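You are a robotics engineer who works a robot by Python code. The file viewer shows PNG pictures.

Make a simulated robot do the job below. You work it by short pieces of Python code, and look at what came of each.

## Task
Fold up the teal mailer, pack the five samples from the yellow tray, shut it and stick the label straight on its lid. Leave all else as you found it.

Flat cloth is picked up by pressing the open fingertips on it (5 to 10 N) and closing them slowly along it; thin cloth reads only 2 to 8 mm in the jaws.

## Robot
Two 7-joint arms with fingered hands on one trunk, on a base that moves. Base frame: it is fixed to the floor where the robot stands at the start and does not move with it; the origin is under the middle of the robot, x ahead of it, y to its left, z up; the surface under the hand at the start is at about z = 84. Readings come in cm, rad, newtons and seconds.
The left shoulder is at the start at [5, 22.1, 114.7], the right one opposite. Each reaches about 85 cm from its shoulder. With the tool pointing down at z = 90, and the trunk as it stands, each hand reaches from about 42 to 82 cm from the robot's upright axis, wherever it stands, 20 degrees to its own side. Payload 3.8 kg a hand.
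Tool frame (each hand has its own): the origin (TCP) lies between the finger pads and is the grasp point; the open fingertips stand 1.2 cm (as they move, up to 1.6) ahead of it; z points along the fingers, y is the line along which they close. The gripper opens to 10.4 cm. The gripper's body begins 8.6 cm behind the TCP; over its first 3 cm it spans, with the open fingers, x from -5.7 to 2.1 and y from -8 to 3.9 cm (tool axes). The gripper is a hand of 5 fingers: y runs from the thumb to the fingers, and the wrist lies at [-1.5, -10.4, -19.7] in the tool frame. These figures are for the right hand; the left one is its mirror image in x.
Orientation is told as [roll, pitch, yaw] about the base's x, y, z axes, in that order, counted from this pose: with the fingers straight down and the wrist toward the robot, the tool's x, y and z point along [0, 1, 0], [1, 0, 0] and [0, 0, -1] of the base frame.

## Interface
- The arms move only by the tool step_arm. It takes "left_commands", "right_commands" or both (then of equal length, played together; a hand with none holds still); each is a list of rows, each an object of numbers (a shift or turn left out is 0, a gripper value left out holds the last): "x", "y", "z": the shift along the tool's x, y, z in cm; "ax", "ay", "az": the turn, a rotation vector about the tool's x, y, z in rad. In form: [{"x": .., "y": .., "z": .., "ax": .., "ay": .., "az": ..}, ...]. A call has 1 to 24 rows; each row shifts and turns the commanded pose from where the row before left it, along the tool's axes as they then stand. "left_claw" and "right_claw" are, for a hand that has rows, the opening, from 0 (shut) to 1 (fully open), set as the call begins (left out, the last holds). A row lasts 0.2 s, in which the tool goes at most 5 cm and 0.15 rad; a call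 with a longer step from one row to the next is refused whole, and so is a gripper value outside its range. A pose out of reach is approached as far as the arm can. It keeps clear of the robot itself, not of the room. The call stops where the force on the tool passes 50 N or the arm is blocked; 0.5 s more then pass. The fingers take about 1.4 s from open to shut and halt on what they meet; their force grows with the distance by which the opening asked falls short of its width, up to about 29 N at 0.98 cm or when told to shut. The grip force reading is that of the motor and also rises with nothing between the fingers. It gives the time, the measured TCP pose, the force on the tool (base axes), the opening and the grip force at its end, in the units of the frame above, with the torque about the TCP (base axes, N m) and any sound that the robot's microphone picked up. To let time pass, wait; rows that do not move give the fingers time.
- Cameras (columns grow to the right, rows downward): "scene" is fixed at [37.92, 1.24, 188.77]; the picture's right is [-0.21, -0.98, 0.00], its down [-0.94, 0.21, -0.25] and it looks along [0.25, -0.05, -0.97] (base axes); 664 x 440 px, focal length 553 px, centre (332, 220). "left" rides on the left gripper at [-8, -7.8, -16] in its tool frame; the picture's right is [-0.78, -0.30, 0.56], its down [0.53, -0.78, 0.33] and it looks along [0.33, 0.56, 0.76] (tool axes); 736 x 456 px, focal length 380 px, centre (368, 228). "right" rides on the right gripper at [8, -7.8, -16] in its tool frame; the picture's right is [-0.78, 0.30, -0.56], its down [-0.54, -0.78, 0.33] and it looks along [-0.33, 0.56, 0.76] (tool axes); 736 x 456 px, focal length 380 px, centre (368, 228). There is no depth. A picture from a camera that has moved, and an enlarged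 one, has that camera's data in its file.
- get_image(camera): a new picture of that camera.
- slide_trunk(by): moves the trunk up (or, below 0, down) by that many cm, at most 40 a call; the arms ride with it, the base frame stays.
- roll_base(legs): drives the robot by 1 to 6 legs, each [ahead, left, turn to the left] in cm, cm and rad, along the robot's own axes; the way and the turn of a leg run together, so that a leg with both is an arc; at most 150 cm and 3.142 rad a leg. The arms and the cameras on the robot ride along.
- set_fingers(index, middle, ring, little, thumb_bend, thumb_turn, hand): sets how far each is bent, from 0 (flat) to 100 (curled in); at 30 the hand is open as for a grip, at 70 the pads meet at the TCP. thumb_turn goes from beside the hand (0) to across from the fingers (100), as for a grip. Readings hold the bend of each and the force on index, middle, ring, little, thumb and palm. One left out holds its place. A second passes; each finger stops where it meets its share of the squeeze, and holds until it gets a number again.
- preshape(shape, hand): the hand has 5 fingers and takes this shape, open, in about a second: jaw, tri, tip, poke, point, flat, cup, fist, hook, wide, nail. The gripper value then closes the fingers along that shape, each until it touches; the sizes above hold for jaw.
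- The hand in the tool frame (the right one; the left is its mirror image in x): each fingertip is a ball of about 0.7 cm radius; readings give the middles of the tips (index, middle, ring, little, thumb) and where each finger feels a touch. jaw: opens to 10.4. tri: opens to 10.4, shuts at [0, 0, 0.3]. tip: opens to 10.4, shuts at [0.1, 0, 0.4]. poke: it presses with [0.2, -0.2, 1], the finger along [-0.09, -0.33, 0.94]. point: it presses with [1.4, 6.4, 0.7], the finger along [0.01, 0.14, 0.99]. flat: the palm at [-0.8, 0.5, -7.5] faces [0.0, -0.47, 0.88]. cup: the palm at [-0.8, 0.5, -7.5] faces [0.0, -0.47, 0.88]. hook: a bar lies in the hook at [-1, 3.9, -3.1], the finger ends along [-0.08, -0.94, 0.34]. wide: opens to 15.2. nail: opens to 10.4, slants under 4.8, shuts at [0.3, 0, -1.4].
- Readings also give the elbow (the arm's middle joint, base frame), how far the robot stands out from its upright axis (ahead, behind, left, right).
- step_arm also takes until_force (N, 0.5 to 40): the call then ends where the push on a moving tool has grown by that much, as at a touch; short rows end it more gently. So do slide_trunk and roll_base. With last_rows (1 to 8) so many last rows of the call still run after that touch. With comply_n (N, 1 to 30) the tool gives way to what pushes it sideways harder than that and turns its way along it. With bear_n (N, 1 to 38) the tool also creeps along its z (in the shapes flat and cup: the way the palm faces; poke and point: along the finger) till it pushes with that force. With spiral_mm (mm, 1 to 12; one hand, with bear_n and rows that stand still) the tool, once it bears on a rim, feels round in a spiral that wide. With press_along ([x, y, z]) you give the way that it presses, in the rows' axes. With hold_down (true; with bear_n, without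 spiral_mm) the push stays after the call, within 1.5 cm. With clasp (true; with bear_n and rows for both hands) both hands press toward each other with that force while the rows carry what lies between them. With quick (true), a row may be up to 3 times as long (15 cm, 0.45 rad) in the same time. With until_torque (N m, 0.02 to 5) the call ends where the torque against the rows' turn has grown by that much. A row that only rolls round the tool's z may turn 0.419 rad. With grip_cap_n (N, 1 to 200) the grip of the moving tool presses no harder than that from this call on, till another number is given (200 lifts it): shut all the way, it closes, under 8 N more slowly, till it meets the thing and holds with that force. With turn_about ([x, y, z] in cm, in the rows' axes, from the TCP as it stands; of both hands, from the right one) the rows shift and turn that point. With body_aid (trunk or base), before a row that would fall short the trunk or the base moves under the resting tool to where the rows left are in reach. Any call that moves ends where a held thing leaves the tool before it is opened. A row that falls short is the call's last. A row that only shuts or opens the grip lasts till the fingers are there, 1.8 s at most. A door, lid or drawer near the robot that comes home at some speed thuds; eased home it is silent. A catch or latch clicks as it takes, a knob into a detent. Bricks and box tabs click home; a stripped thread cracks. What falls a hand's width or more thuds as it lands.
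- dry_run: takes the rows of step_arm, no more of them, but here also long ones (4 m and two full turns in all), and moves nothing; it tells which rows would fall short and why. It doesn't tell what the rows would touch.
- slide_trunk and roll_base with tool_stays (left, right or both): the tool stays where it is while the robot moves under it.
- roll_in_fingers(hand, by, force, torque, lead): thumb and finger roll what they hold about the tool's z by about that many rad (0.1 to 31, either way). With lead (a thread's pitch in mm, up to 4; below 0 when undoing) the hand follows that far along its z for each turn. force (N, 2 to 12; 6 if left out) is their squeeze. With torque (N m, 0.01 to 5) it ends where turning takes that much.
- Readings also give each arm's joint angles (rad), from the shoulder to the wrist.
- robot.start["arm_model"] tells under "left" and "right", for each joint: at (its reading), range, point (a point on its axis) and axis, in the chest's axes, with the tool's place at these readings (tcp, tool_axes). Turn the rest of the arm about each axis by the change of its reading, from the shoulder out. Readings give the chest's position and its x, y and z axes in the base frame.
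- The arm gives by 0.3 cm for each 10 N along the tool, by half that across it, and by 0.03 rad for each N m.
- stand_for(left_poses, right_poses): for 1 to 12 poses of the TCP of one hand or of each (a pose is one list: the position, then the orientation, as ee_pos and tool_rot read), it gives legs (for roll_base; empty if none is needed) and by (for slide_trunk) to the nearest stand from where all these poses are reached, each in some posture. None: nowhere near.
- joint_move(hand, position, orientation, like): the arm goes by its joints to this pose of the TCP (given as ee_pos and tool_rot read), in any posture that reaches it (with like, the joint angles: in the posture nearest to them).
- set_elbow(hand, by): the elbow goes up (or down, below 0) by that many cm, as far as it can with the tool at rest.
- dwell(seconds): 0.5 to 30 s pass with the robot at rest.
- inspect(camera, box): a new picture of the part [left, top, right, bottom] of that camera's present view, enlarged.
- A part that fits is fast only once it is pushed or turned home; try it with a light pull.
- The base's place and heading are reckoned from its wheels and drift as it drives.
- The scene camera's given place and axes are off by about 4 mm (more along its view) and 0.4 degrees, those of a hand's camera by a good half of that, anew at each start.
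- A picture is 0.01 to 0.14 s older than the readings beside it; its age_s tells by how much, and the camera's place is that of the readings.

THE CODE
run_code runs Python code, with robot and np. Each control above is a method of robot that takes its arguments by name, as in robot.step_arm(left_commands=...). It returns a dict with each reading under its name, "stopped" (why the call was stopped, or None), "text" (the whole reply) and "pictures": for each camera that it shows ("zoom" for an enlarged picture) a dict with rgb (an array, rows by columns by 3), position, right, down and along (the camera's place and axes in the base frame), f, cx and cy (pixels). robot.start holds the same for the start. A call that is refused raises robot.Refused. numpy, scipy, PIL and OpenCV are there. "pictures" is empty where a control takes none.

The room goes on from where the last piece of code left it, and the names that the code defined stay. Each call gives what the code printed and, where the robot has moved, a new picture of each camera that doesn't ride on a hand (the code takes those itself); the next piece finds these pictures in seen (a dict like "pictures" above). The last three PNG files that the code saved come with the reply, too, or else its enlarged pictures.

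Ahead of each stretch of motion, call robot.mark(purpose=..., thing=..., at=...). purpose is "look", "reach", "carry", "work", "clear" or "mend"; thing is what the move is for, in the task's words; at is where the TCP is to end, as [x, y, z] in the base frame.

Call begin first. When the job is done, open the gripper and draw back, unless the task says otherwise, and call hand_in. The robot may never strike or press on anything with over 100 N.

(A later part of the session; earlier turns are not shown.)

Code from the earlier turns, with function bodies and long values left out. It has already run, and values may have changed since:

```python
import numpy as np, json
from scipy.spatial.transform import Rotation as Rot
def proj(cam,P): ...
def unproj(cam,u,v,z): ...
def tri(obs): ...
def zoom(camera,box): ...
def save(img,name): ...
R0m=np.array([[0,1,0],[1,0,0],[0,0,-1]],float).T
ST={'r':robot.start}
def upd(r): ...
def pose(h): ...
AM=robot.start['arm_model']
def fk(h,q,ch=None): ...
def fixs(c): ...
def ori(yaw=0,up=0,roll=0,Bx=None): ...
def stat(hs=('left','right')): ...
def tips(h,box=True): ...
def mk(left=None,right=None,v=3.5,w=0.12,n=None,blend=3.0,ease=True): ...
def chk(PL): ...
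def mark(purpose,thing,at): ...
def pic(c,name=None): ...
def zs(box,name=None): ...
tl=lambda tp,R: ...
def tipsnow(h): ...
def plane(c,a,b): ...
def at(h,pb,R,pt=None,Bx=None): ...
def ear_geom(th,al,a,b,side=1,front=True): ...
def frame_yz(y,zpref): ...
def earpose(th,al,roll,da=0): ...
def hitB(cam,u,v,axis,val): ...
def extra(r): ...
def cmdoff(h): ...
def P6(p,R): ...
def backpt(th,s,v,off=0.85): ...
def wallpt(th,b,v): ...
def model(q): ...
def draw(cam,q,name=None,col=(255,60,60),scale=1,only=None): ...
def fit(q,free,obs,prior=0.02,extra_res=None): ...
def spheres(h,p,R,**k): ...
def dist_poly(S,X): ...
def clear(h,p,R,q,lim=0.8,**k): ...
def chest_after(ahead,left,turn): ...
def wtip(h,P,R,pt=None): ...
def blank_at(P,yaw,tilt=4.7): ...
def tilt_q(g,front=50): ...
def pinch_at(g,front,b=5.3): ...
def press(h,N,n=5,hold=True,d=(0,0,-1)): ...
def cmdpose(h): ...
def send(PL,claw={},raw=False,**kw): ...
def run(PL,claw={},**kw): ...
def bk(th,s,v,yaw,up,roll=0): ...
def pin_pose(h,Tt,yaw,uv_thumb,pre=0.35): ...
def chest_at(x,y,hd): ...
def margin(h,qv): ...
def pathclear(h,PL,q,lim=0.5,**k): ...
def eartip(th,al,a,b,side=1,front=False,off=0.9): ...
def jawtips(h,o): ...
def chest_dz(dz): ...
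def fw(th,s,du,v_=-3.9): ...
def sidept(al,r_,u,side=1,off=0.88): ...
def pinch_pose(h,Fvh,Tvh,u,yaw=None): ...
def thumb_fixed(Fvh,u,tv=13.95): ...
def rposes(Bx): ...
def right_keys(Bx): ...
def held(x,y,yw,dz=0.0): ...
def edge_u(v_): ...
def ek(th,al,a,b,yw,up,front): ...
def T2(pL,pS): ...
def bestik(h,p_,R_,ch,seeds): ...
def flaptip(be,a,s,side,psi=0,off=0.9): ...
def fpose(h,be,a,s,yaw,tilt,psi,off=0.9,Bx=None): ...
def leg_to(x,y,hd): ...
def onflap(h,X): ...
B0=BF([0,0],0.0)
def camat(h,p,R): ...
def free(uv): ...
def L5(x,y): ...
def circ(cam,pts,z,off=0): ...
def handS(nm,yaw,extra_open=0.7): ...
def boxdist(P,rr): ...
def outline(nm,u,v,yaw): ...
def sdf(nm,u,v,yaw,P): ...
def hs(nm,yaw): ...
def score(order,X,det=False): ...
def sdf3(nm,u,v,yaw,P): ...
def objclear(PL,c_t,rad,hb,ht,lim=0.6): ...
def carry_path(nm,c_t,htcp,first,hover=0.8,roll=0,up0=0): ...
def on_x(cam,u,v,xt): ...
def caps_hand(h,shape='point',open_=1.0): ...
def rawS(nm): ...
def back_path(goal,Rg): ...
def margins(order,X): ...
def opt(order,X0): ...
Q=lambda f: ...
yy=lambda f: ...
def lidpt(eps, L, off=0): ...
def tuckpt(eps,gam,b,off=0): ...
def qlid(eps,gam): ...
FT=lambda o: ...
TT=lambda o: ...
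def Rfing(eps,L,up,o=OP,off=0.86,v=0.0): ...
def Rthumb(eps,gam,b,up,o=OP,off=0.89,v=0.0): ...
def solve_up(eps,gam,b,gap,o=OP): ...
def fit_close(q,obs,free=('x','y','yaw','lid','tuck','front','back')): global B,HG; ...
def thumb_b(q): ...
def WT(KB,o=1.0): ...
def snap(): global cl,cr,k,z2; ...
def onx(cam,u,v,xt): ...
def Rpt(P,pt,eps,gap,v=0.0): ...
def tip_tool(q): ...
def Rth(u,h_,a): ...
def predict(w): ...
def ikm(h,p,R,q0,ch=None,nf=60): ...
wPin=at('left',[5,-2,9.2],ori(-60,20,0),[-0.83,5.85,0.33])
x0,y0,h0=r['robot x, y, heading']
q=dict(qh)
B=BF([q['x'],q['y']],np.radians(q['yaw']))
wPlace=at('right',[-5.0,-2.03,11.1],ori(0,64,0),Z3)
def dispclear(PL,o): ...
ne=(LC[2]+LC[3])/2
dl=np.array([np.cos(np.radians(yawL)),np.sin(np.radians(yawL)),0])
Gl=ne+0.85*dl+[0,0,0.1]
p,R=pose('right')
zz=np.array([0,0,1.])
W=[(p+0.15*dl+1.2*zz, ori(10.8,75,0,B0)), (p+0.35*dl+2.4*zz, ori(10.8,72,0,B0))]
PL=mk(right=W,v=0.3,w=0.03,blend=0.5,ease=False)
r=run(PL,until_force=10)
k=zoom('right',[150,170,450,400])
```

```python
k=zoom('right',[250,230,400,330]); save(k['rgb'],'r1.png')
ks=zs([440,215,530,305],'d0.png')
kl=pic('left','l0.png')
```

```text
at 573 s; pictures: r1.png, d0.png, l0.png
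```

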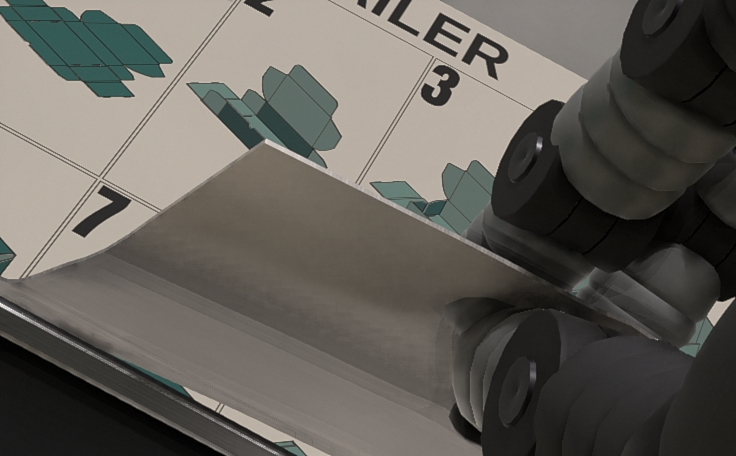

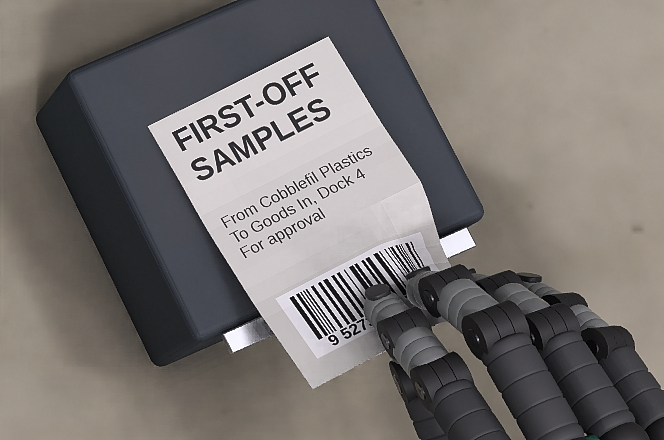

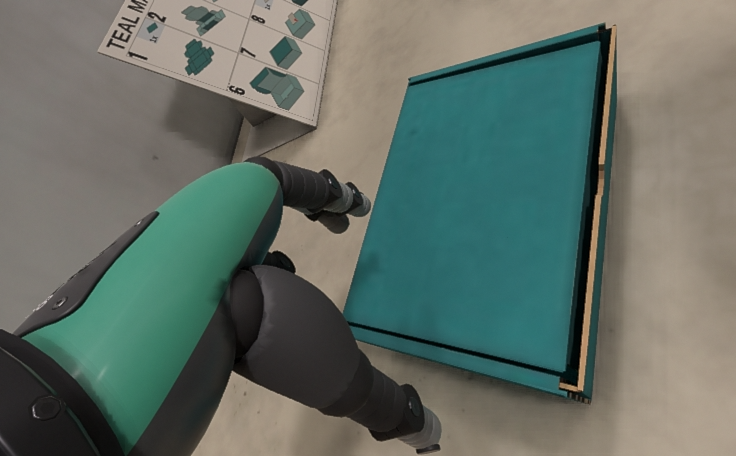

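```python
p,R=pose('right')
W=[(p+0.6*dl+3.0*zz, ori(10.8,73,0,B0)), (p+0.6*dl+7.5*zz, ori(9,76,0,B0))]
mark('carry','label',W[-1][0])
PL=mk(right=W,v=0.5,w=0.03,blend=1.5,ease=False)
r=run(PL,until_force=5)
stat(('right',)); print(r['right_fingertips'], r['right_touch'])
k=pic('right','r1.png')
zs([420,200,560,340],'d0.png')
```

```text
> right_touch: [[0.55, 0.0, 0.27], [-0.76, 0.23, 0.16], -, -, [-0.02, -0.02, 0.31]]
right n 16 err [-0.06  0.11  0.03] 0.005
R tcp [ 45.67 -30.58 101.4 ] box [  1.1  -46.78  17.4 ] rpy [ -0.1 -75.7   8.9] F [-0.3, -0.5, -0.9] w 0.0 ff [9.7, 6.4, 0.1, 0.1, 14.6, 0.0] q [-0.38, 1.22, 0.28, 1.62, 0.59, 0.8, 0.7]
[[0.69, 0.4, 0.36], [-1.05, 0.65, 0.29], [-2.69, -0.25, -0.14], [-4.24, 0.3, -1.19], [-0.03, -0.51, 0.25]] [[0.55, 0.0, 0.27], [-0.76, 0.23, 0.16], None, None, [-0.02, -0.02, 0.31]]
at 577 s; pictures: scene, r1.png, d0.png
```

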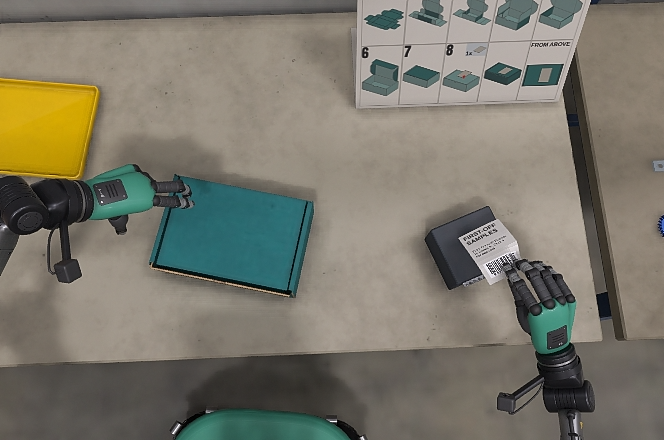

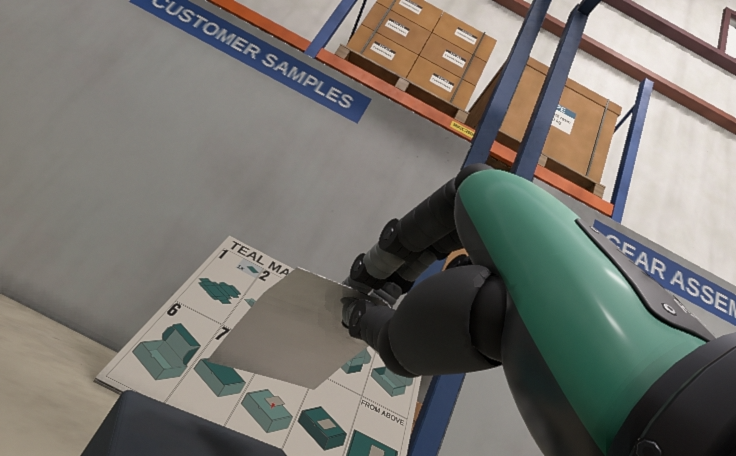

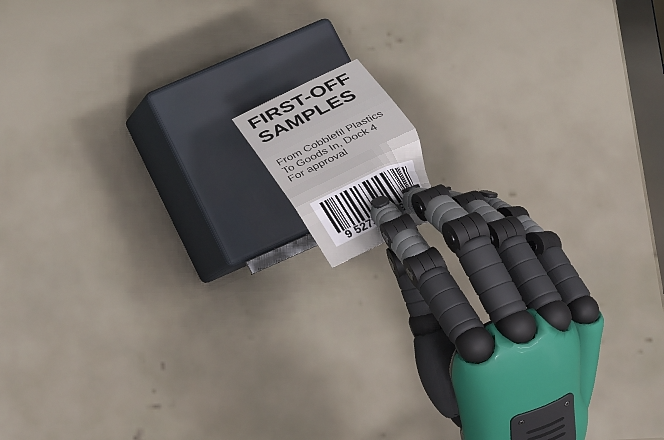

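```python
kr=zoom('right',[190,250,430,400]); save(kr['rgb'],'r1.png')
ks=zs([450,210,540,290],'d0.png')
print(kr['rgb'].shape, ks['rgb'].shape)
```

```text
(456, 736, 3) (440, 664, 3)
at 577 s; pictures: r1.png, d0.png
```

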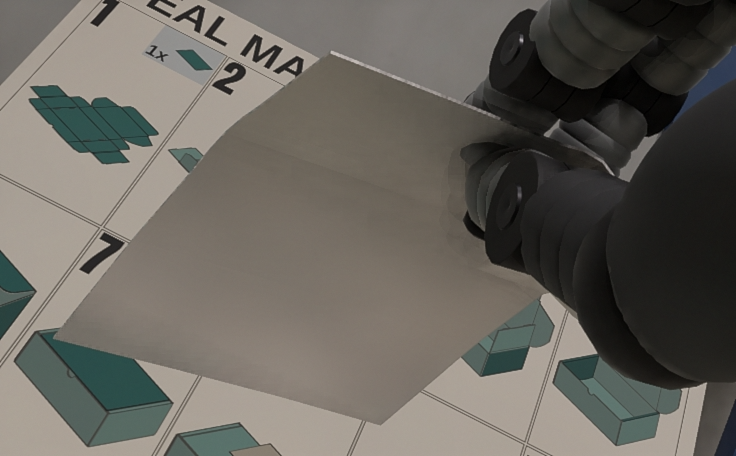

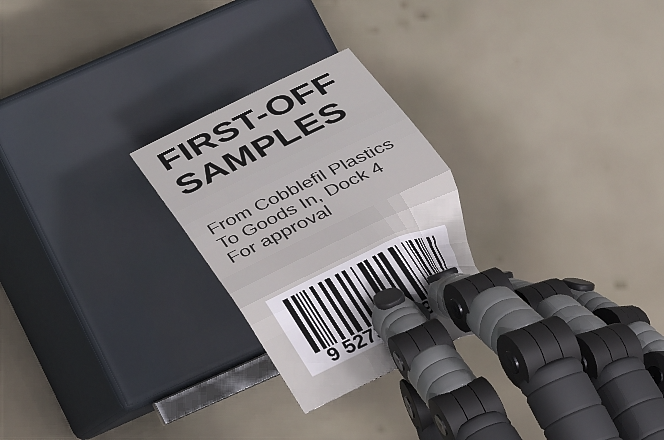

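```python
obs={'nl':((332,52),(305,414)),'fl':((53,338),(130,154)),'fr':((380,424),(348,48))}
p,R=pose('right'); LP={}
for n,(a,b) in obs.items():
    X=tri([(kr,*a),(ks,*b)]); 
    X=X[0] if isinstance(X,tuple) else X
    LP[n]=X; print(n,X.round(2),'tool',(R.T@(X-p)).round(2),np.round(proj(kr,X),1),np.round(proj(ks,X),1))
print(np.linalg.norm(LP['fl']-LP['fr']),np.linalg.norm(LP['fl']-LP['nl']))
d=LP['fl']-LP['fr']; print('edge yaw',np.degrees(np.arctan2(d[1],d[0]))-90, 'tilt',np.degrees(np.arcsin(d[2]/np.linalg.norm(d))))
d=LP['fl']-LP['nl']; print('side yaw',np.degrees(np.arctan2(d[1],d[0])), 'tilt',np.degrees(np.arcsin(d[2]/np.linalg.norm(d))))
```

```text
nl [ 43.94 -27.04 100.84] tool [ 3.77 -0.83 -0.99] [338.5  53.4] [301.8 414.3]
fl [ 53.47 -25.85  94.93] tool [ 3.47 -4.2   9.77] [ 56.  338.6] [128.3 154.4]
fr [ 55.12 -33.17  96.06] tool [-4.   -2.97  9.98] [383.  424.6] [345.8  48. ]
7.579187119679368 11.280745499056382
edge yaw 12.708330363952626 tilt -8.597781491848409
side yaw 7.063228820653497 tilt -31.60364057340462
at 577 s; pictures: none, as the robot has not moved
```

```python
mark('carry','label',pose('right')[0])
r=upd(robot.set_fingers(ring=54,little=54,hand='right'))
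stat(('right',)); print(r['right_fingertips'], r['right_touch'], r['right_bend'], r['right_shape'])
kr=zoom('right',[190,250,430,400]); save(kr['rgb'],'r1.png')
ks=zs([450,210,540,290],'d0.png')
```

```text
R tcp [ 45.66 -30.58 101.38] box [  1.09 -46.79  17.38] rpy [ -0.1 -75.6   8.9] F [-0.3, 1.2, 0.2] w 0.0 ff [7.9, 3.1, 0.0, 0.0, 11.2, 0.0] q [-0.38, 1.22, 0.28, 1.62, 0.59, 0.8, 0.7]
[[0.91, 0.18, 0.3], [-1.1, 0.47, 0.18], [-2.59, 1.78, -0.11], [-4.14, 2.27, -1.15], [0.09, -0.34, 0.2]] [[0.5, -0.15, 0.24], [-0.58, 0.26, 0.15], None, None, [0.13, -0.02, 0.22]] [71.0, 71.0, 63.0, 59.0, 72.0, 100.0] fingers
at 578 s; pictures: scene, r1.png, d0.png
```

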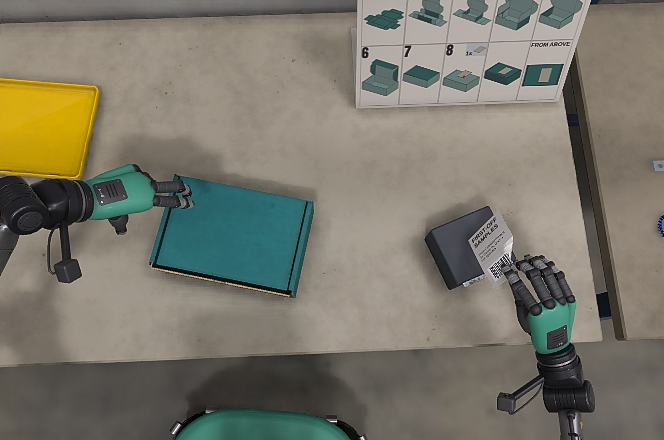

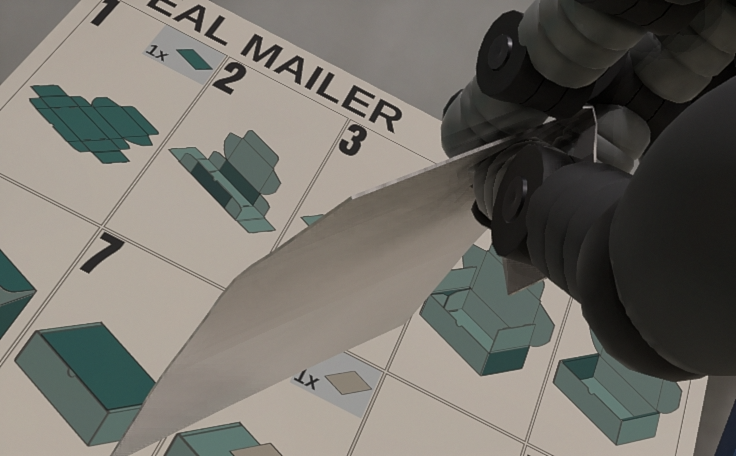

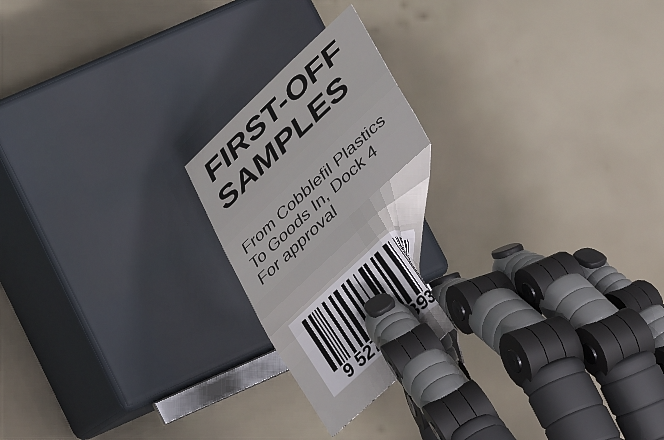

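```python
kr=zoom('right',[180,250,450,456]); save(kr['rgb'],'r1.png')
ks=zs([455,200,545,295],'d0.png')
print(ST['r']['text'][-1500:])
```

```text
k: 578.3
left_ee_pos: [66.96, 23.44, 101.14]
left_tool_rot: [0.005, -0.083, -1.346]
left_force: [-0.7, -0.1, -0.8]
left_mean force: [-0.08, 0.09, 0.22]
left_moment: [-0.02, -0.01, -0.02]
left_gripper_width: 10.15
left_grasp_force: 0.0
left_shape: tri
left_bend: [31.0, 30.0, 95.0, 96.0, 30.0, 97.0]
left_finger forces: [0.1, 0.0, 0.0, 0.0, 0.0, 0.0]
left_fingertips: [[-0.94, 5.81, 0.26], [0.85, 5.83, 0.36], [2.52, -0.66, -5.53], [3.69, -0.85, -6.13], [-0.04, -5.94, 0.21]]
left_joint angles: [1.255, 0.702, -0.731, 1.529, 1.471, -1.388, -0.435]
left_elbow: [44.09, 56.64, 106.17]
right_ee_pos: [45.66, -30.58, 101.38]
right_tool_rot: [-0.001, -1.32, 0.155]
right_force: [-0.3, 1.2, 0.2]
right_mean force: [-0.09, -0.01, -0.16]
right_moment: [-0.04, 0.0, 0.0]
right_gripper_width: 0.0
right_grasp_force: 10.9
right_shape: fingers
right_bend: [71.0, 71.0, 63.0, 59.0, 72.0, 100.0]
right_finger forces: [7.9, 3.1, 0.0, 0.0, 11.2, 0.0]
right_fingertips: [[0.91, 0.18, 0.3], [-1.1, 0.47, 0.18], [-2.59, 1.78, -0.11], [-4.14, 2.27, -1.15], [0.09, -0.34, 0.2]]
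right_touch: [[0.5, -0.15, 0.24], [-0.58, 0.26, 0.15], -, -, [0.13, -0.02, 0.22]]
right_joint angles: [-0.375, 1.216, 0.281, 1.62, 0.586, 0.799, 0.698]
right_elbow: [-4.37, -22.34, 104.67]
trunk travel left (down, up): [-22.2, 23.4]
robot x, y, heading: [6.77, 26.62, -0.285]
stands out: [64.5, 38.9, 47.4, 60.3]
chest position: [8.09, 25.94, 114.84]
chest axes: [[0.9488, -0.2809, -0.1444], [0.2839, 0.9588, 0.0001], [0.1384, -0.0411, 0.9895]]
at 578 s; pictures: r1.png, d0.png
```

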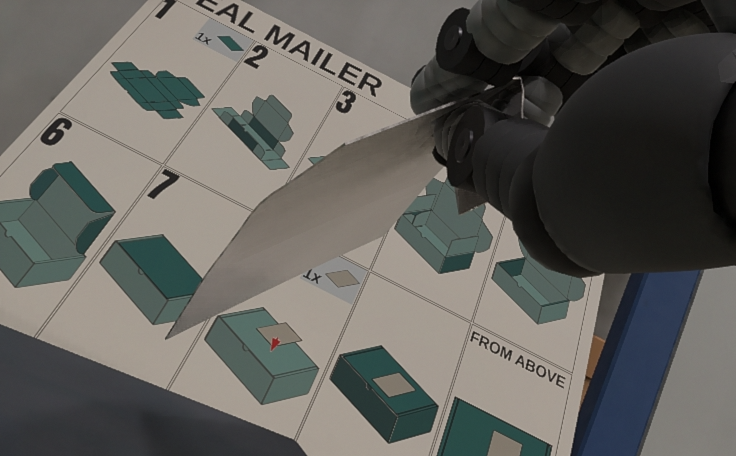

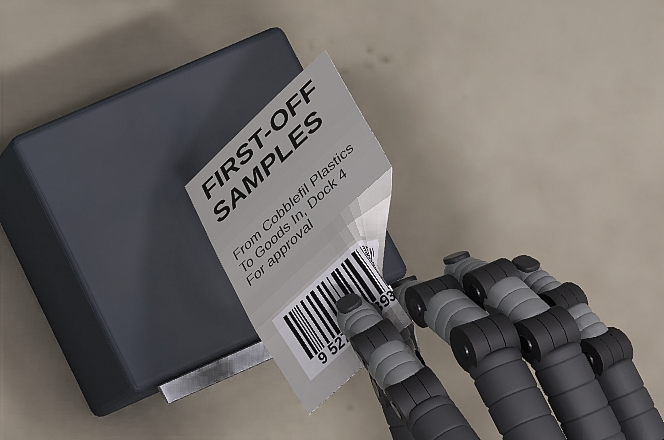

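```python
kr2=zoom('right',[300,260,420,360]); save(kr2['rgb'],'r2.png')
ks2=zs([480,235,530,295],'d2.png')
obs={'nl':((345,144),(309,414)),'fl':((166,338),(185,186)),'fr':((381,237),(327,51))}
p,R=pose('right'); LP={}
for n,(a,b) in obs.items():
    X,e=tri([(kr,*a),(ks,*b)])
    LP[n]=X; print(n,X.round(2),np.round(e,2),'tool',(R.T@(X-p)).round(2),np.round(proj(kr,X),1),np.round(proj(ks,X),1))
print(np.linalg.norm(LP['fl']-LP['fr']),np.linalg.norm(LP['fl']-LP['nl']))
d=LP['fl']-LP['fr']; print('edge yaw',np.degrees(np.arctan2(d[1],d[0]))-90, 'tilt',np.degrees(np.arcsin(d[2]/np.linalg.norm(d))))
d=LP['fl']-LP['nl']; print('side yaw',np.degrees(np.arctan2(d[1],d[0])), 'tilt',np.degrees(np.arcsin(d[2]/np.linalg.norm(d))))
```

```text
nl [ 43.26 -28.17  99.11] [0.09 0.09] tool [ 2.75 -2.7  -1.38] [349.8 144.9] [306.4 414.1]
fl [ 52.99 -27.93  93.37] [0.03 0.03] tool [ 1.49 -5.86  9.4 ] [167.1 338.2] [184.3 186.1]
fr [ 56.   -32.89  98.16] [0.14 0.14] tool [-3.87 -0.67 10.35] [385.3 237.7] [323.   51.1]
7.526665850619293 11.304481231209557
edge yaw 31.241878043780602 tilt -39.58149278313397
side yaw 1.385678543779914 tilt -30.54032469822255
at 578 s; pictures: r2.png, d2.png
```

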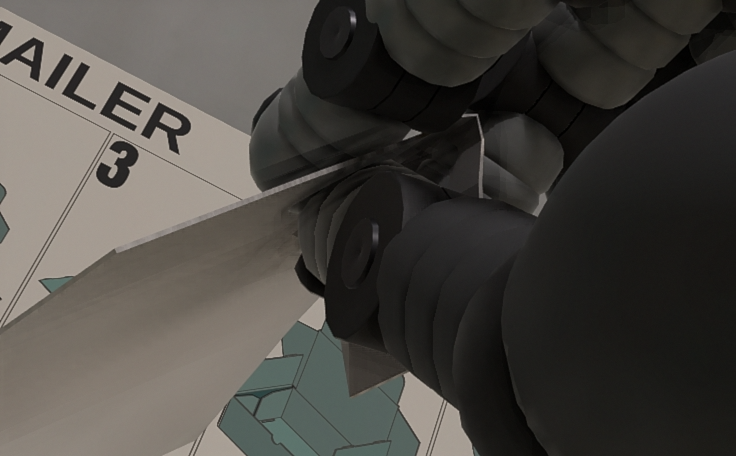

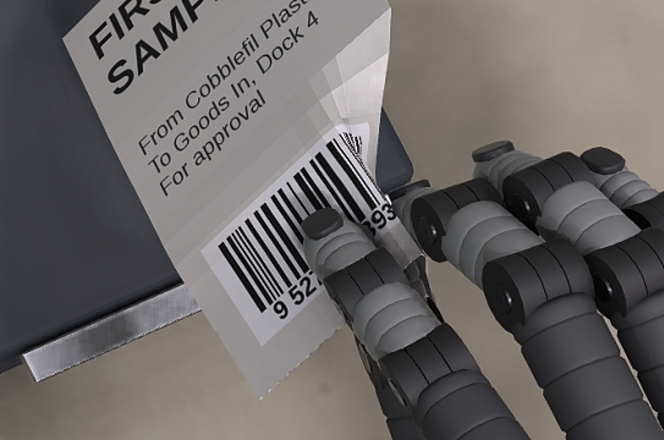

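```python
X,e=tri([(kr,260,201),(ks,252,331)]); print(X.round(2),e,np.linalg.norm(X-LP['nl']),(R.T@(X-p)).round(2))
T={n:R.T@(LP[n]-p) for n in LP}; T['k']=R.T@(X-p)
ew=T['fl']-T['fr']; ew/=np.linalg.norm(ew)
el=T['k']-T['nl']; print('dot',el@ew/np.linalg.norm(el), (T['fl']-T['nl'])@ew/11.3); el-=ew*(el@ew); el/=np.linalg.norm(el)
en=np.cross(el,ew); print(el.round(3),ew.round(3),en.round(3))
Lf=np.c_[el,ew,en]
for n in T: print(n,(Lf.T@T[n]).round(2))
print('world el pitch',np.degrees(np.arcsin((R@el)[2])))
def labR(pitch,yaw=0,roll=0):
    Rl=Rot.from_euler('xyz',[np.radians(roll),np.radians(pitch),B.ang+np.radians(yaw)]).as_matrix()
    return Rl@Lf.T
print(wPin, wPlace)
```

```text
[ 46.65 -27.61  97.52] [0.009351331318033371, 0.009351331318020639] 3.794649864376579 [ 2.78 -3.39  2.35]
dot 0.006295872232727346 -0.006680995305304855
[ 0.003 -0.178  0.984] [ 0.713 -0.69  -0.127] [0.702 0.702 0.125]
nl [-0.87  4.   -0.13]
fl [10.3   3.92 -1.89]
fr [10.3  -3.61 -1.89]
k [ 2.92  4.02 -0.13]
world el pitch -24.610707860923267
(array([67.83325252, 14.73177392, 91.50928073]), array([[ 0.9935692 ,  0.10639814,  0.03872576],
       [ 0.11322654, -0.93364964, -0.33982068],
       [ 0.        ,  0.34202014, -0.93969262]])) (array([58.13044006, 12.83385099, 95.1       ]), array([[ 0.40320977,  0.40115676,  0.82249325],
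       [ 0.91510758, -0.17675553, -0.36240254],
       [ 0.        ,  0.89879405, -0.43837115]]))
at 578 s; pictures: none, as the robot has not moved
```

```python
qr=np.array(ST['r']['right_joint angles'])
for ph in (20,28,35):
    Rr=labR(ph)
    for pb in ([-2.2,-2.18,16.8],[-3.8,-2.18,12.8],[-9,-2.18,13.5]):
        P=B.w(pb); x,e=ikm('right',P,Rr,qr)
        a,Tt,pts,_=fk('right',x,None)
        print(ph,pb,'err',round(e,2),x.round(2),'margin',np.round(margin('right',x),2),clear('right',P,Rr,q,1.5,shape='jaw',open_=0.0),clear('right',P,Rr,q,1.0,shape='jaw',open_=0.3))
print(np.round(pts,1))
```

```text
20 [-2.2, -2.18, 16.8] err 0.01 [ 0.65 -0.14 -1.    1.48  1.63  1.68 -1.15] margin 0.26 {} {}
20 [-3.8, -2.18, 12.8] err 0.01 [ 0.56 -0.14 -1.01  1.44  1.56  1.68 -1.06] margin 0.26 {} {}
20 [-9, -2.18, 13.5] err 0.01 [ 0.42 -0.15 -1.04  1.58  1.43  1.69 -1.14] margin 0.25 {} {}
28 [-2.2, -2.18, 16.8] err 0.01 [ 0.66 -0.15 -0.99  1.54  1.74  1.7  -1.29] margin 0.25 {} {}
28 [-3.8, -2.18, 12.8] err 0.01 [ 0.57 -0.15 -1.    1.51  1.67  1.69 -1.2 ] margin 0.25 {} {}
28 [-9, -2.18, 13.5] err 0.01 [ 0.43 -0.17 -1.03  1.65  1.53  1.7  -1.28] margin 0.23 {} {}
35 [-2.2, -2.18, 16.8] err 0.01 [ 0.68 -0.17 -0.96  1.57  1.83  1.73 -1.4 ] margin 0.23 {} {}
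35 [-3.8, -2.18, 12.8] err 0.01 [ 0.58 -0.17 -0.98  1.56  1.77  1.71 -1.32] margin 0.24 {} {}
35 [-9, -2.18, 13.5] err 0.01 [ 0.44 -0.19 -1.02  1.69  1.62  1.73 -1.4 ] margin 0.21 {} {}
[[  7.5  10.2 114.3]
 [  5.6   3.6 114.3]
 [  8.4   4.5 106. ]
 [ 17.1   8.5  87.7]
 [ 24.9  15.9  89.4]
 [ 39.   30.5  98.7]
 [ 42.2  26.   98.9]]
at 578 s; pictures: none, as the robot has not moved
```

```python
PH=26
Rr=labR(PH); wH=(B.w([-2.3,-2.18,17.0]),Rr)
p,R=pose('right')
def slerpR(Ra,Rb,t): return Rot.from_rotvec(Rot.from_matrix(Rb@Ra.T).as_rotvec()*t).as_matrix()@Ra
W=[(np.array([51,-10,103.5]),slerpR(R,Rr,0.5)),wH]
PL=mk(right=W,v=2.5,w=0.08,blend=8)
print(len(PL['right']),chk(PL))
PL2=mk(right=W+[(B.w([-3.8,-2.18,12.8]),Rr),(B.w([-11,-2.18,14.5]),Rr)],v=2.5,w=0.08,blend=1)
print(chk(PL2))
print(x0,y0,h0)
print(np.degrees(Rot.from_matrix(Rr@R.T).magnitude()))
ql=np.array(ST['r']['left_joint angles'])
for st in [(6.77,26.62,-0.285),(9,35,-0.285),(10,40,-0.4),(12,42,-0.42),(14,48,-0.5)]:
    ch=chest_at(*st)
    x,e=ikm('right',B.w([-3.8,-2.18,12.8]),Rr,qr,ch); xl,el_=ikm('left',*wPin,ql,ch)
    print(st,round(e,2),x.round(2),round(margin('right',x),2),'| L',round(el_,2),xl.round(2),round(margin('left',xl),2))
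```

```text
20 True
True
6.74 26.59 -0.285
65.24086904067516
(6.77, 26.62, -0.285) 0.01 [ 0.57 -0.15 -1.    1.49  1.65  1.69 -1.17] 0.26 | L 0.0 [ 1.19  0.63 -0.98  1.36  1.74 -0.92 -0.78] 1.03
(9, 35, -0.285) 0.0 [ 0.42  0.04 -0.85  1.76  1.64  1.53 -1.21] 0.44 | L 0.0 [ 1.3   0.47 -1.15  1.3   1.68 -0.8  -0.64] 0.88
(10, 40, -0.4) 0.0 [ 0.46  0.1  -0.88  1.77  1.75  1.46 -1.19] 0.5 | L 0.0 [ 1.25  0.52 -1.1   1.36  1.54 -0.77 -0.49] 0.92
(12, 42, -0.42) 0.0 [ 0.4   0.14 -0.85  1.86  1.75  1.42 -1.2 ] 0.54 | L 0.0 [ 1.27  0.53 -1.15  1.42  1.48 -0.73 -0.38] 0.93
(14, 48, -0.5) 0.0 [ 0.41  0.24 -0.81  1.9   1.84  1.32 -1.17] 0.61 | L 0.0 [ 1.3   0.49 -1.19  1.4   1.36 -0.69 -0.21] 0.9
at 578 s; pictures: scene
```

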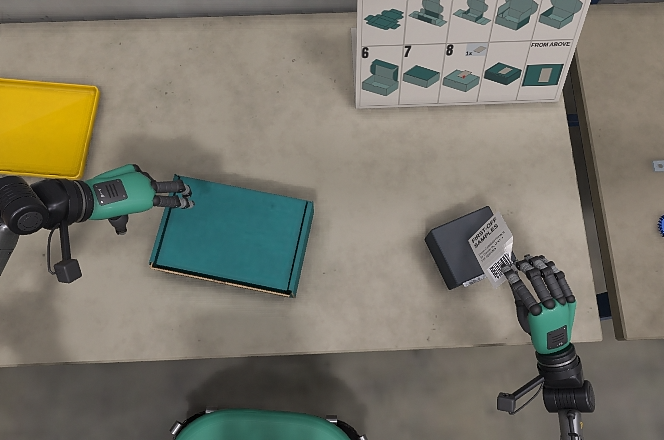

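```python
Sl,rl,_n=spheres('left',*pose('left'),shape='tri',open_=1.0)
dm=min((np.linalg.norm(spheres('right',P,Q,shape='jaw',open_=0.)[0][:,None]-Sl[None],axis=2)-spheres('right',P,Q,shape='jaw',open_=0.)[1][:,None]-rl[None]).min() for P,Q in PL['right'][-6:])
print('hand-hand',dm)
if dm>2:
    mark('carry','label',wH[0])
    PL=mk(right=W,v=2.2,w=0.07,blend=8)
    r=run(PL)
    stat(); print(r['right_fingertips'], r['right_touch'], r['right_bend'], r['right_shape'], r['right_elbow'])
    kr=zoom('right',[180,250,450,456]); save(kr['rgb'],'r1.png')
    ks=zs([130,160,340,340],'d0.png')
    kl=pic('left','l0.png')
```

```text
hand-hand 7.122744259296341
  > right_touch: [[0.44, -0.11, 0.25], [-0.67, 0.33, 0.18], -, -, [-0.11, 0.24, 0.12]]
right n 22 err [ 0.16 -0.11  0.35] 0.006
L tcp [ 66.96  23.47 101.14] box [-1.21 11.26 17.14] rpy [  0.3  -4.8 -77.1] F [0.5, -0.2, -0.3] w 10.15 ff [0.0, 0.1, 0.1, 0.0, 0.1, 0.1] q [1.25, 0.7, -0.73, 1.53, 1.47, -1.39, -0.44]
R tcp [ 60.7   11.5  101.35] box [-2.11 -2.21 17.35] rpy [  63.4  -44.9 -101.8] F [-0.5, 0.5, 0.7] w 0.0 ff [7.0, 3.7, 0.0, 0.0, 11.9, 0.1] q [0.66, -0.16, -0.98, 1.53, 1.7, 1.68, -1.26]
[[0.84, 0.13, 0.33], [-1.05, 0.55, 0.28], [-2.65, 1.77, -0.05], [-4.14, 2.27, -1.15], [-0.25, -0.17, 0.06]] [[0.44, -0.11, 0.25], [-0.67, 0.33, 0.18], None, None, [-0.11, 0.24, 0.12]] [72.0, 71.0, 62.0, 59.0, 72.0, 100.0] fingers [22.36, 6.22, 90.25]
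at 584 s; pictures: scene, r1.png, d0.png, l0.png
```

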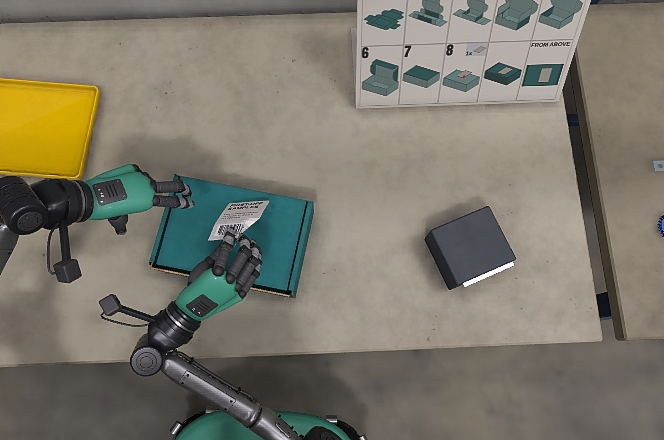

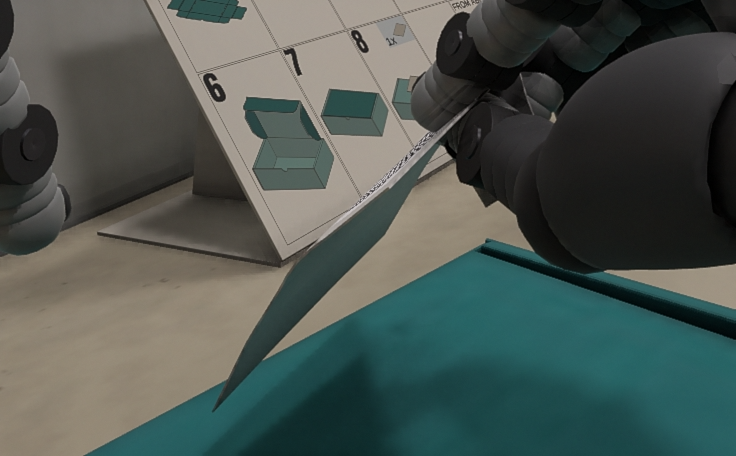

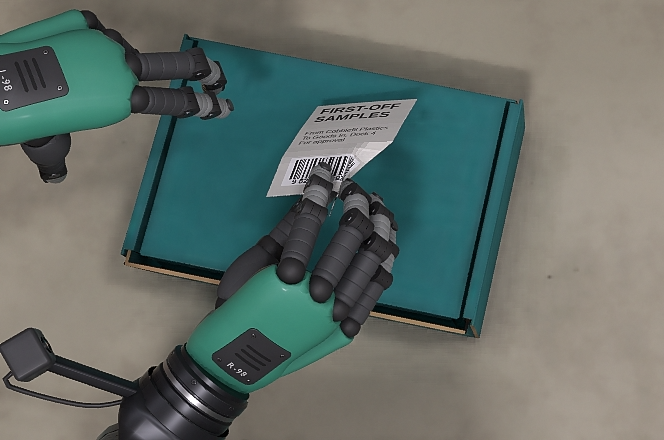

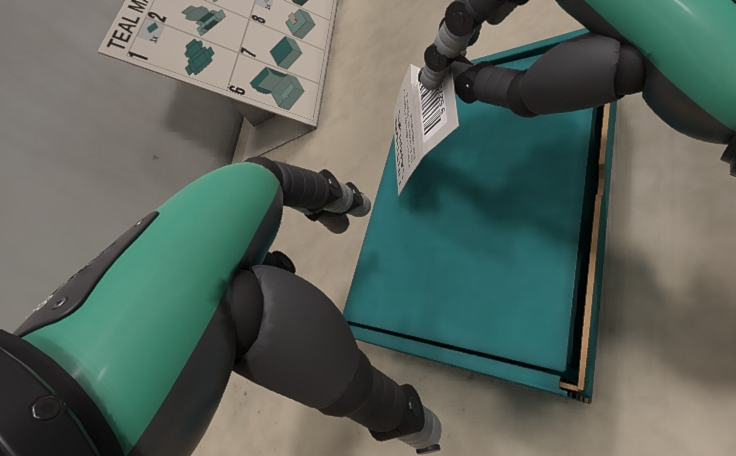

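```python
ks=zs([195,185,285,255],'d0.png')
kl=zoom('left',[340,40,520,210]); save(kl['rgb'],'l0.png')
```

```text
at 584 s; pictures: d0.png, l0.png
```

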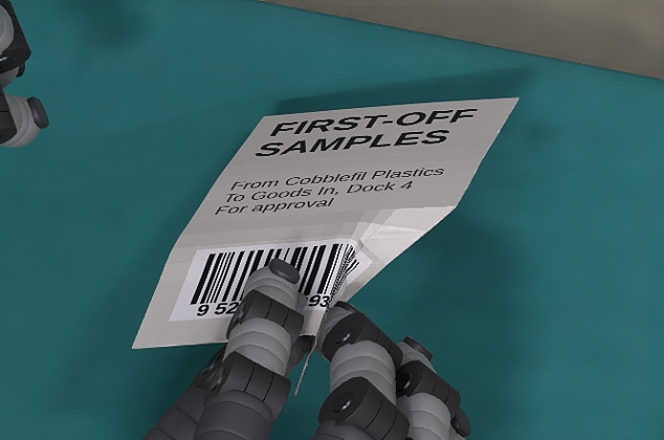

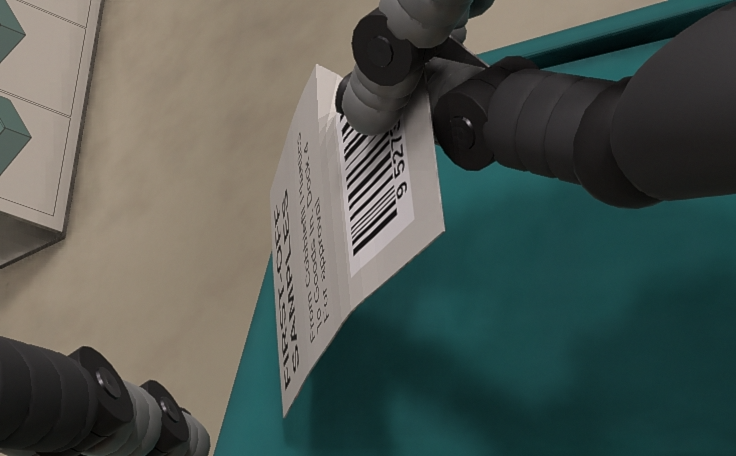

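```python
def labfit(obs):
    global LP,T,Lf
    p,R=pose('right'); LP={}
    for n,o in obs.items():
        X,e=tri(o); LP[n]=X; print(n,'box',B.b(X).round(2),np.round(e,2),'tool',(R.T@(X-p)).round(2))
    d=B.b(LP['fl'])-B.b(LP['fr']); print('width',np.linalg.norm(d).round(2),'edge yaw',(np.degrees(np.arctan2(d[1],d[0]))-90).round(1),'tilt',np.degrees(np.arcsin(d[2]/np.linalg.norm(d))).round(1))
    T={n:R.T@(LP[n]-p) for n in LP}
    if 'k' in T and 'nl' in T:
        ew=T['fl']-T['fr']; ew/=np.linalg.norm(ew); el=T['k']-T['nl']; print('dot',round(el@ew/np.linalg.norm(el),3),round((T['fl']-T['nl'])@ew/11.3,3)); el-=ew*(el@ew); el/=np.linalg.norm(el)
        Lf=np.c_[el,ew,np.cross(el,ew)]; print(Lf.T.round(3))
        for n in T: print(n,(Lf.T@T[n]).round(2))
labfit({'nl':[(ks,132,348),(kl,445,231)],'k':[(ks,175,245),(kl,350,310)],'fl':[(ks,264,116),(kl,284,417),(kr,213,411)],'fr':[(ks,518,97),(kl,271,193)]})
```

```text
nl box [-3.72  1.48 17.07] [0.04 0.04] tool [ 1.95 -3.   -1.89]
k box [-0.39  1.64 14.98] [0.02 0.02] tool [ 1.76 -4.09  1.89]
fl box [4.97 1.59 9.56] [0.07 0.08 0.12] tool [-0.06 -7.09  8.66]
fr box [ 6.39 -5.76 11.49] [0.02 0.02] tool [-3.62 -0.42 10.3 ]
width 7.73 edge yaw 11.0 tilt -14.4
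dot 0.015 0.033
[[-0.055 -0.266  0.962]
 [ 0.46  -0.862 -0.212]
 [ 0.886  0.432  0.17 ]]
nl [-1.13  3.88  0.11]
k [2.81 3.94 0.11]
fl [10.22  4.25 -1.64]
fr [10.22 -3.48 -1.64]
at 584 s; pictures: none, as the robot has not moved
```

```python
p,R=pose('right')
print('pitch now',np.degrees(np.arcsin(-(R@Lf[:,0])[2])))
qr=np.array(ST['r']['right_joint angles'])
for ph in (22,26,30):
    Rr=labR(ph)
    for pb in ([-2.3,-2.3,16.2],[-3.8,-2.3,12.9],[-10,-2.3,14]):
        P=B.w(pb); x,e=ikm('right',P,Rr,qr)
        print(ph,pb,'err',round(e,2),x.round(2),'margin',np.round(margin('right',x),2),clear('right',P,Rr,q,1.5,shape='jaw',open_=0.0),clear('right',P,Rr,q,1.0,shape='jaw',open_=0.35))
Rr=labR(26)
print(chk(mk(right=[(B.w([-2.3,-2.3,16.2]),Rr),(B.w([-3.8,-2.3,12.9]),Rr),(B.w([-10,-2.3,14]),Rr)],v=1,w=0.05,blend=0.5)))
Md=model(q); print({k:B.b(v).round(2) if False else np.array([B.b(x) for x in v]).round(2).tolist() for k,v in Md.items() if k=='lid'})
```

```text
pitch now 31.868325990562525
22 [-2.3, -2.3, 16.2] err 0.03 [ 0.7  -0.3  -0.93  1.28  1.63  1.85 -0.87] margin 0.1 {} {}
22 [-3.8, -2.3, 12.9] err 0.03 [ 0.62 -0.3  -0.94  1.26  1.58  1.85 -0.8 ] margin 0.1 {'finger-lid': 1.3} {}
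22 [-10, -2.3, 14] err 0.04 [ 0.43 -0.31 -0.98  1.45  1.4   1.86 -0.91] margin 0.09 {} {}
26 [-2.3, -2.3, 16.2] err 0.03 [ 0.7  -0.3  -0.92  1.31  1.67  1.86 -0.94] margin 0.1 {} {}
26 [-3.8, -2.3, 12.9] err 0.03 [ 0.62 -0.3  -0.93  1.29  1.62  1.86 -0.87] margin 0.1 {} {}
26 [-10, -2.3, 14] err 0.04 [ 0.44 -0.32 -0.97  1.48  1.44  1.87 -0.98] margin 0.08 {} {}
30 [-2.3, -2.3, 16.2] err 0.03 [ 0.71 -0.31 -0.91  1.33  1.71  1.87 -1.01] margin 0.09 {} {}
30 [-3.8, -2.3, 12.9] err 0.03 [ 0.62 -0.31 -0.92  1.32  1.66  1.86 -0.95] margin 0.09 {} {}
30 [-10, -2.3, 14] err 0.04 [ 0.44 -0.33 -0.97  1.5   1.48  1.88 -1.05] margin 0.07 {} {}
True
{'lid': [[8.42, 11.8, 8.4], [-8.07, 11.8, 7.68], [-8.07, -11.8, 7.68], [8.42, -11.8, 8.4]]}
at 584 s; pictures: scene
```

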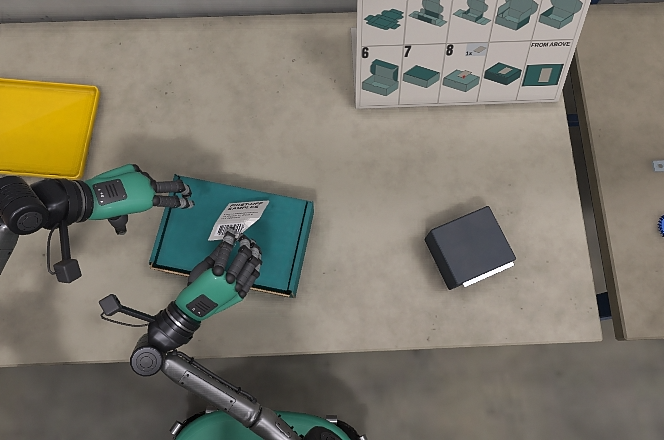

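```python
Rr=labR(27); wH=(B.w([-2.4,-2.35,16.3]),Rr)
mark('carry','label',wH[0])
PL=mk(right=[wH],v=1,w=0.07,blend=0.5)
r=run(PL,grip_cap_n=6)
stat(('right',)); print(r['right_fingertips'], r['right_touch'], r['right_bend'], r['right_shape'], r['right_elbow'])
ks=zs([195,185,285,255],'d0.png')
kl=zoom('left',[340,40,520,210]); save(kl['rgb'],'l0.png')
kr=zoom('right',[180,250,450,456]); save(kr['rgb'],'r1.png')
```

```text
> right_touch: [[0.43, -0.05, 0.14], [-0.73, 0.42, 0.21], -, -, [-0.14, 0.24, 0.24]]
right n 6 err [-0.11 -0.06 -0.05] 0.003
R tcp [ 60.27  11.43 100.25] box [-2.48 -2.45 16.25] rpy [  70.8  -30.5 -116.5] F [0.2, 0.0, 0.1] w 0.0 ff [4.4, 3.6, 0.0, 0.0, 9.0, 0.1] q [0.8, -0.23, -1.04, 1.32, 1.83, 1.97, -0.94]
[[0.82, 0.19, 0.31], [-1.05, 0.55, 0.28], [-2.67, 2.52, -0.08], [-4.2, 2.7, -1.11], [-0.25, -0.17, 0.06]] [[0.43, -0.05, 0.14], [-0.73, 0.42, 0.21], None, None, [-0.14, 0.24, 0.24]] [71.0, 71.0, 57.0, 57.0, 72.0, 100.0] fingers [25.69, 7.16, 93.06]
at 585 s; pictures: scene, d0.png, l0.png, r1.png
```

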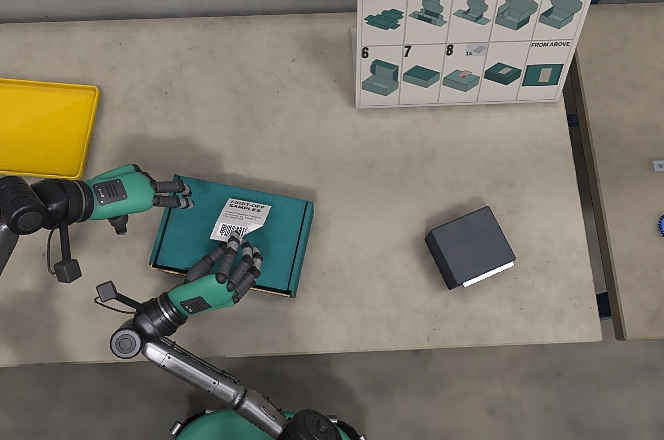

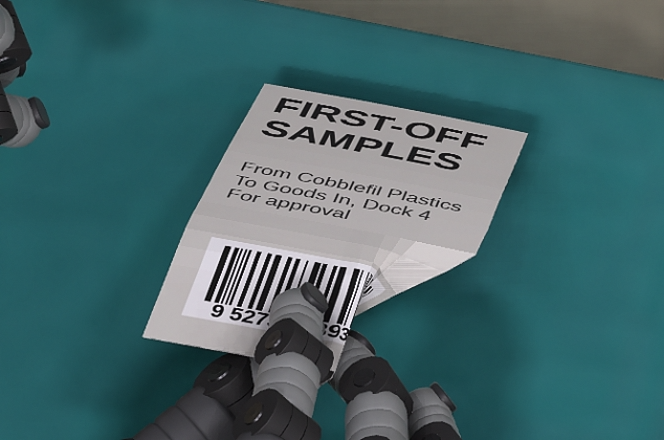

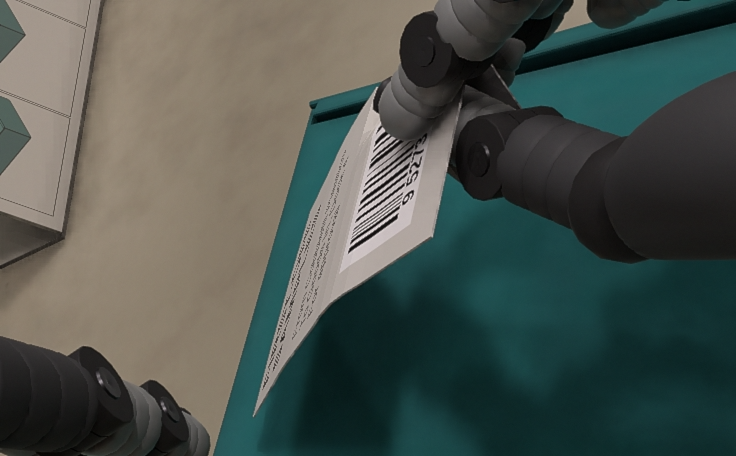

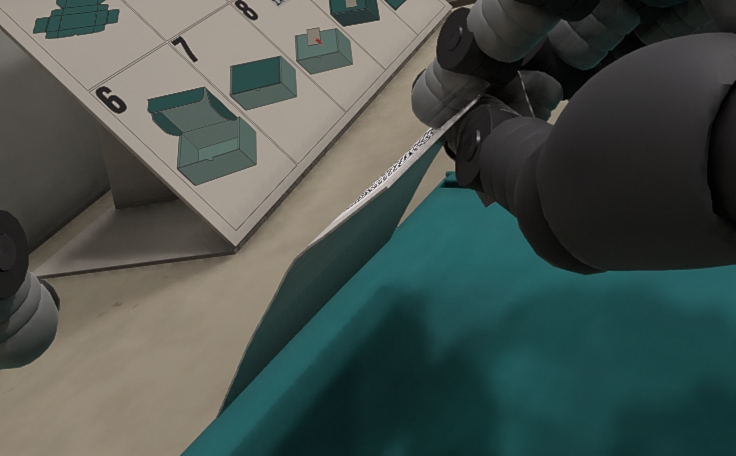

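```python
Lf_old=Lf.copy()
labfit({'nl':[(ks,143,338),(kl,433,237)],'k':[(ks,186,229),(kl,328,303)],'fl':[(ks,264,84),(kl,254,417),(kr,218,417)],'fr':[(ks,528,131),(kl,311,212),(kr,391,239)]})
kb=zs([130,160,340,340],'d1.png')
# box edges as the scene camera sees them
for nm_,(u,v),z in (('back-left',(186,35),92.4),('back-right',(521,100),92.4),('lid FL',(141,254),91.8),('lid FR',(461,317),91.8)):
    print(nm_,B.b(unproj(kb,u,v,z)).round(2))
print(AM['right']['range'])
print(B.b(wPin[0]), np.degrees(Rot.from_matrix(wPin[1]@R0m.T).as_euler('xyz')), np.degrees(B.ang))
```

```text
nl box [-3.34  1.35 16.82] [0. 0.] tool [ 1.92 -2.95 -1.77]
k box [ 0.11  1.45 15.16] [0.05 0.05] tool [ 1.82 -4.02  1.9 ]
fl box [5.79 1.7  9.96] [0.05 0.07 0.06] tool [-0.3  -7.11  8.63]
fr box [ 5.91 -6.01  9.8 ] [0.03 0.11 0.1 ] tool [-3.95 -0.56 10.42]
width 7.71 edge yaw 0.9 tilt 1.1
dot 0.002 0.005
[[-0.026 -0.277  0.96 ]
 [ 0.473 -0.85  -0.232]
 [ 0.881  0.448  0.153]]
nl [-0.93  3.83  0.09]
k [2.89 3.84 0.09]
fl [10.27  3.89 -2.13]
fr [10.27 -3.82 -2.13]
back-left [ 8.68 12.91  8.4 ]
back-right [  8.66 -12.86   8.4 ]
lid FL [-8.03 11.83  7.8 ]
lid FR [ -7.91 -11.94   7.8 ]
[[-1.15192, 2.96706], [-0.40143, 2.56563], [-2.56563, 2.56563], [0.03491, 2.51327], [-2.86234, 2.86234], [-2.00713, 2.00713], [-3.00197, 3.00197]]
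[3.11385618 3.6190724  7.50928073] [-6.36110936e-15 -2.00000000e+01 -8.34986551e+01] -23.778990375553718
at 585 s; pictures: d1.png
```

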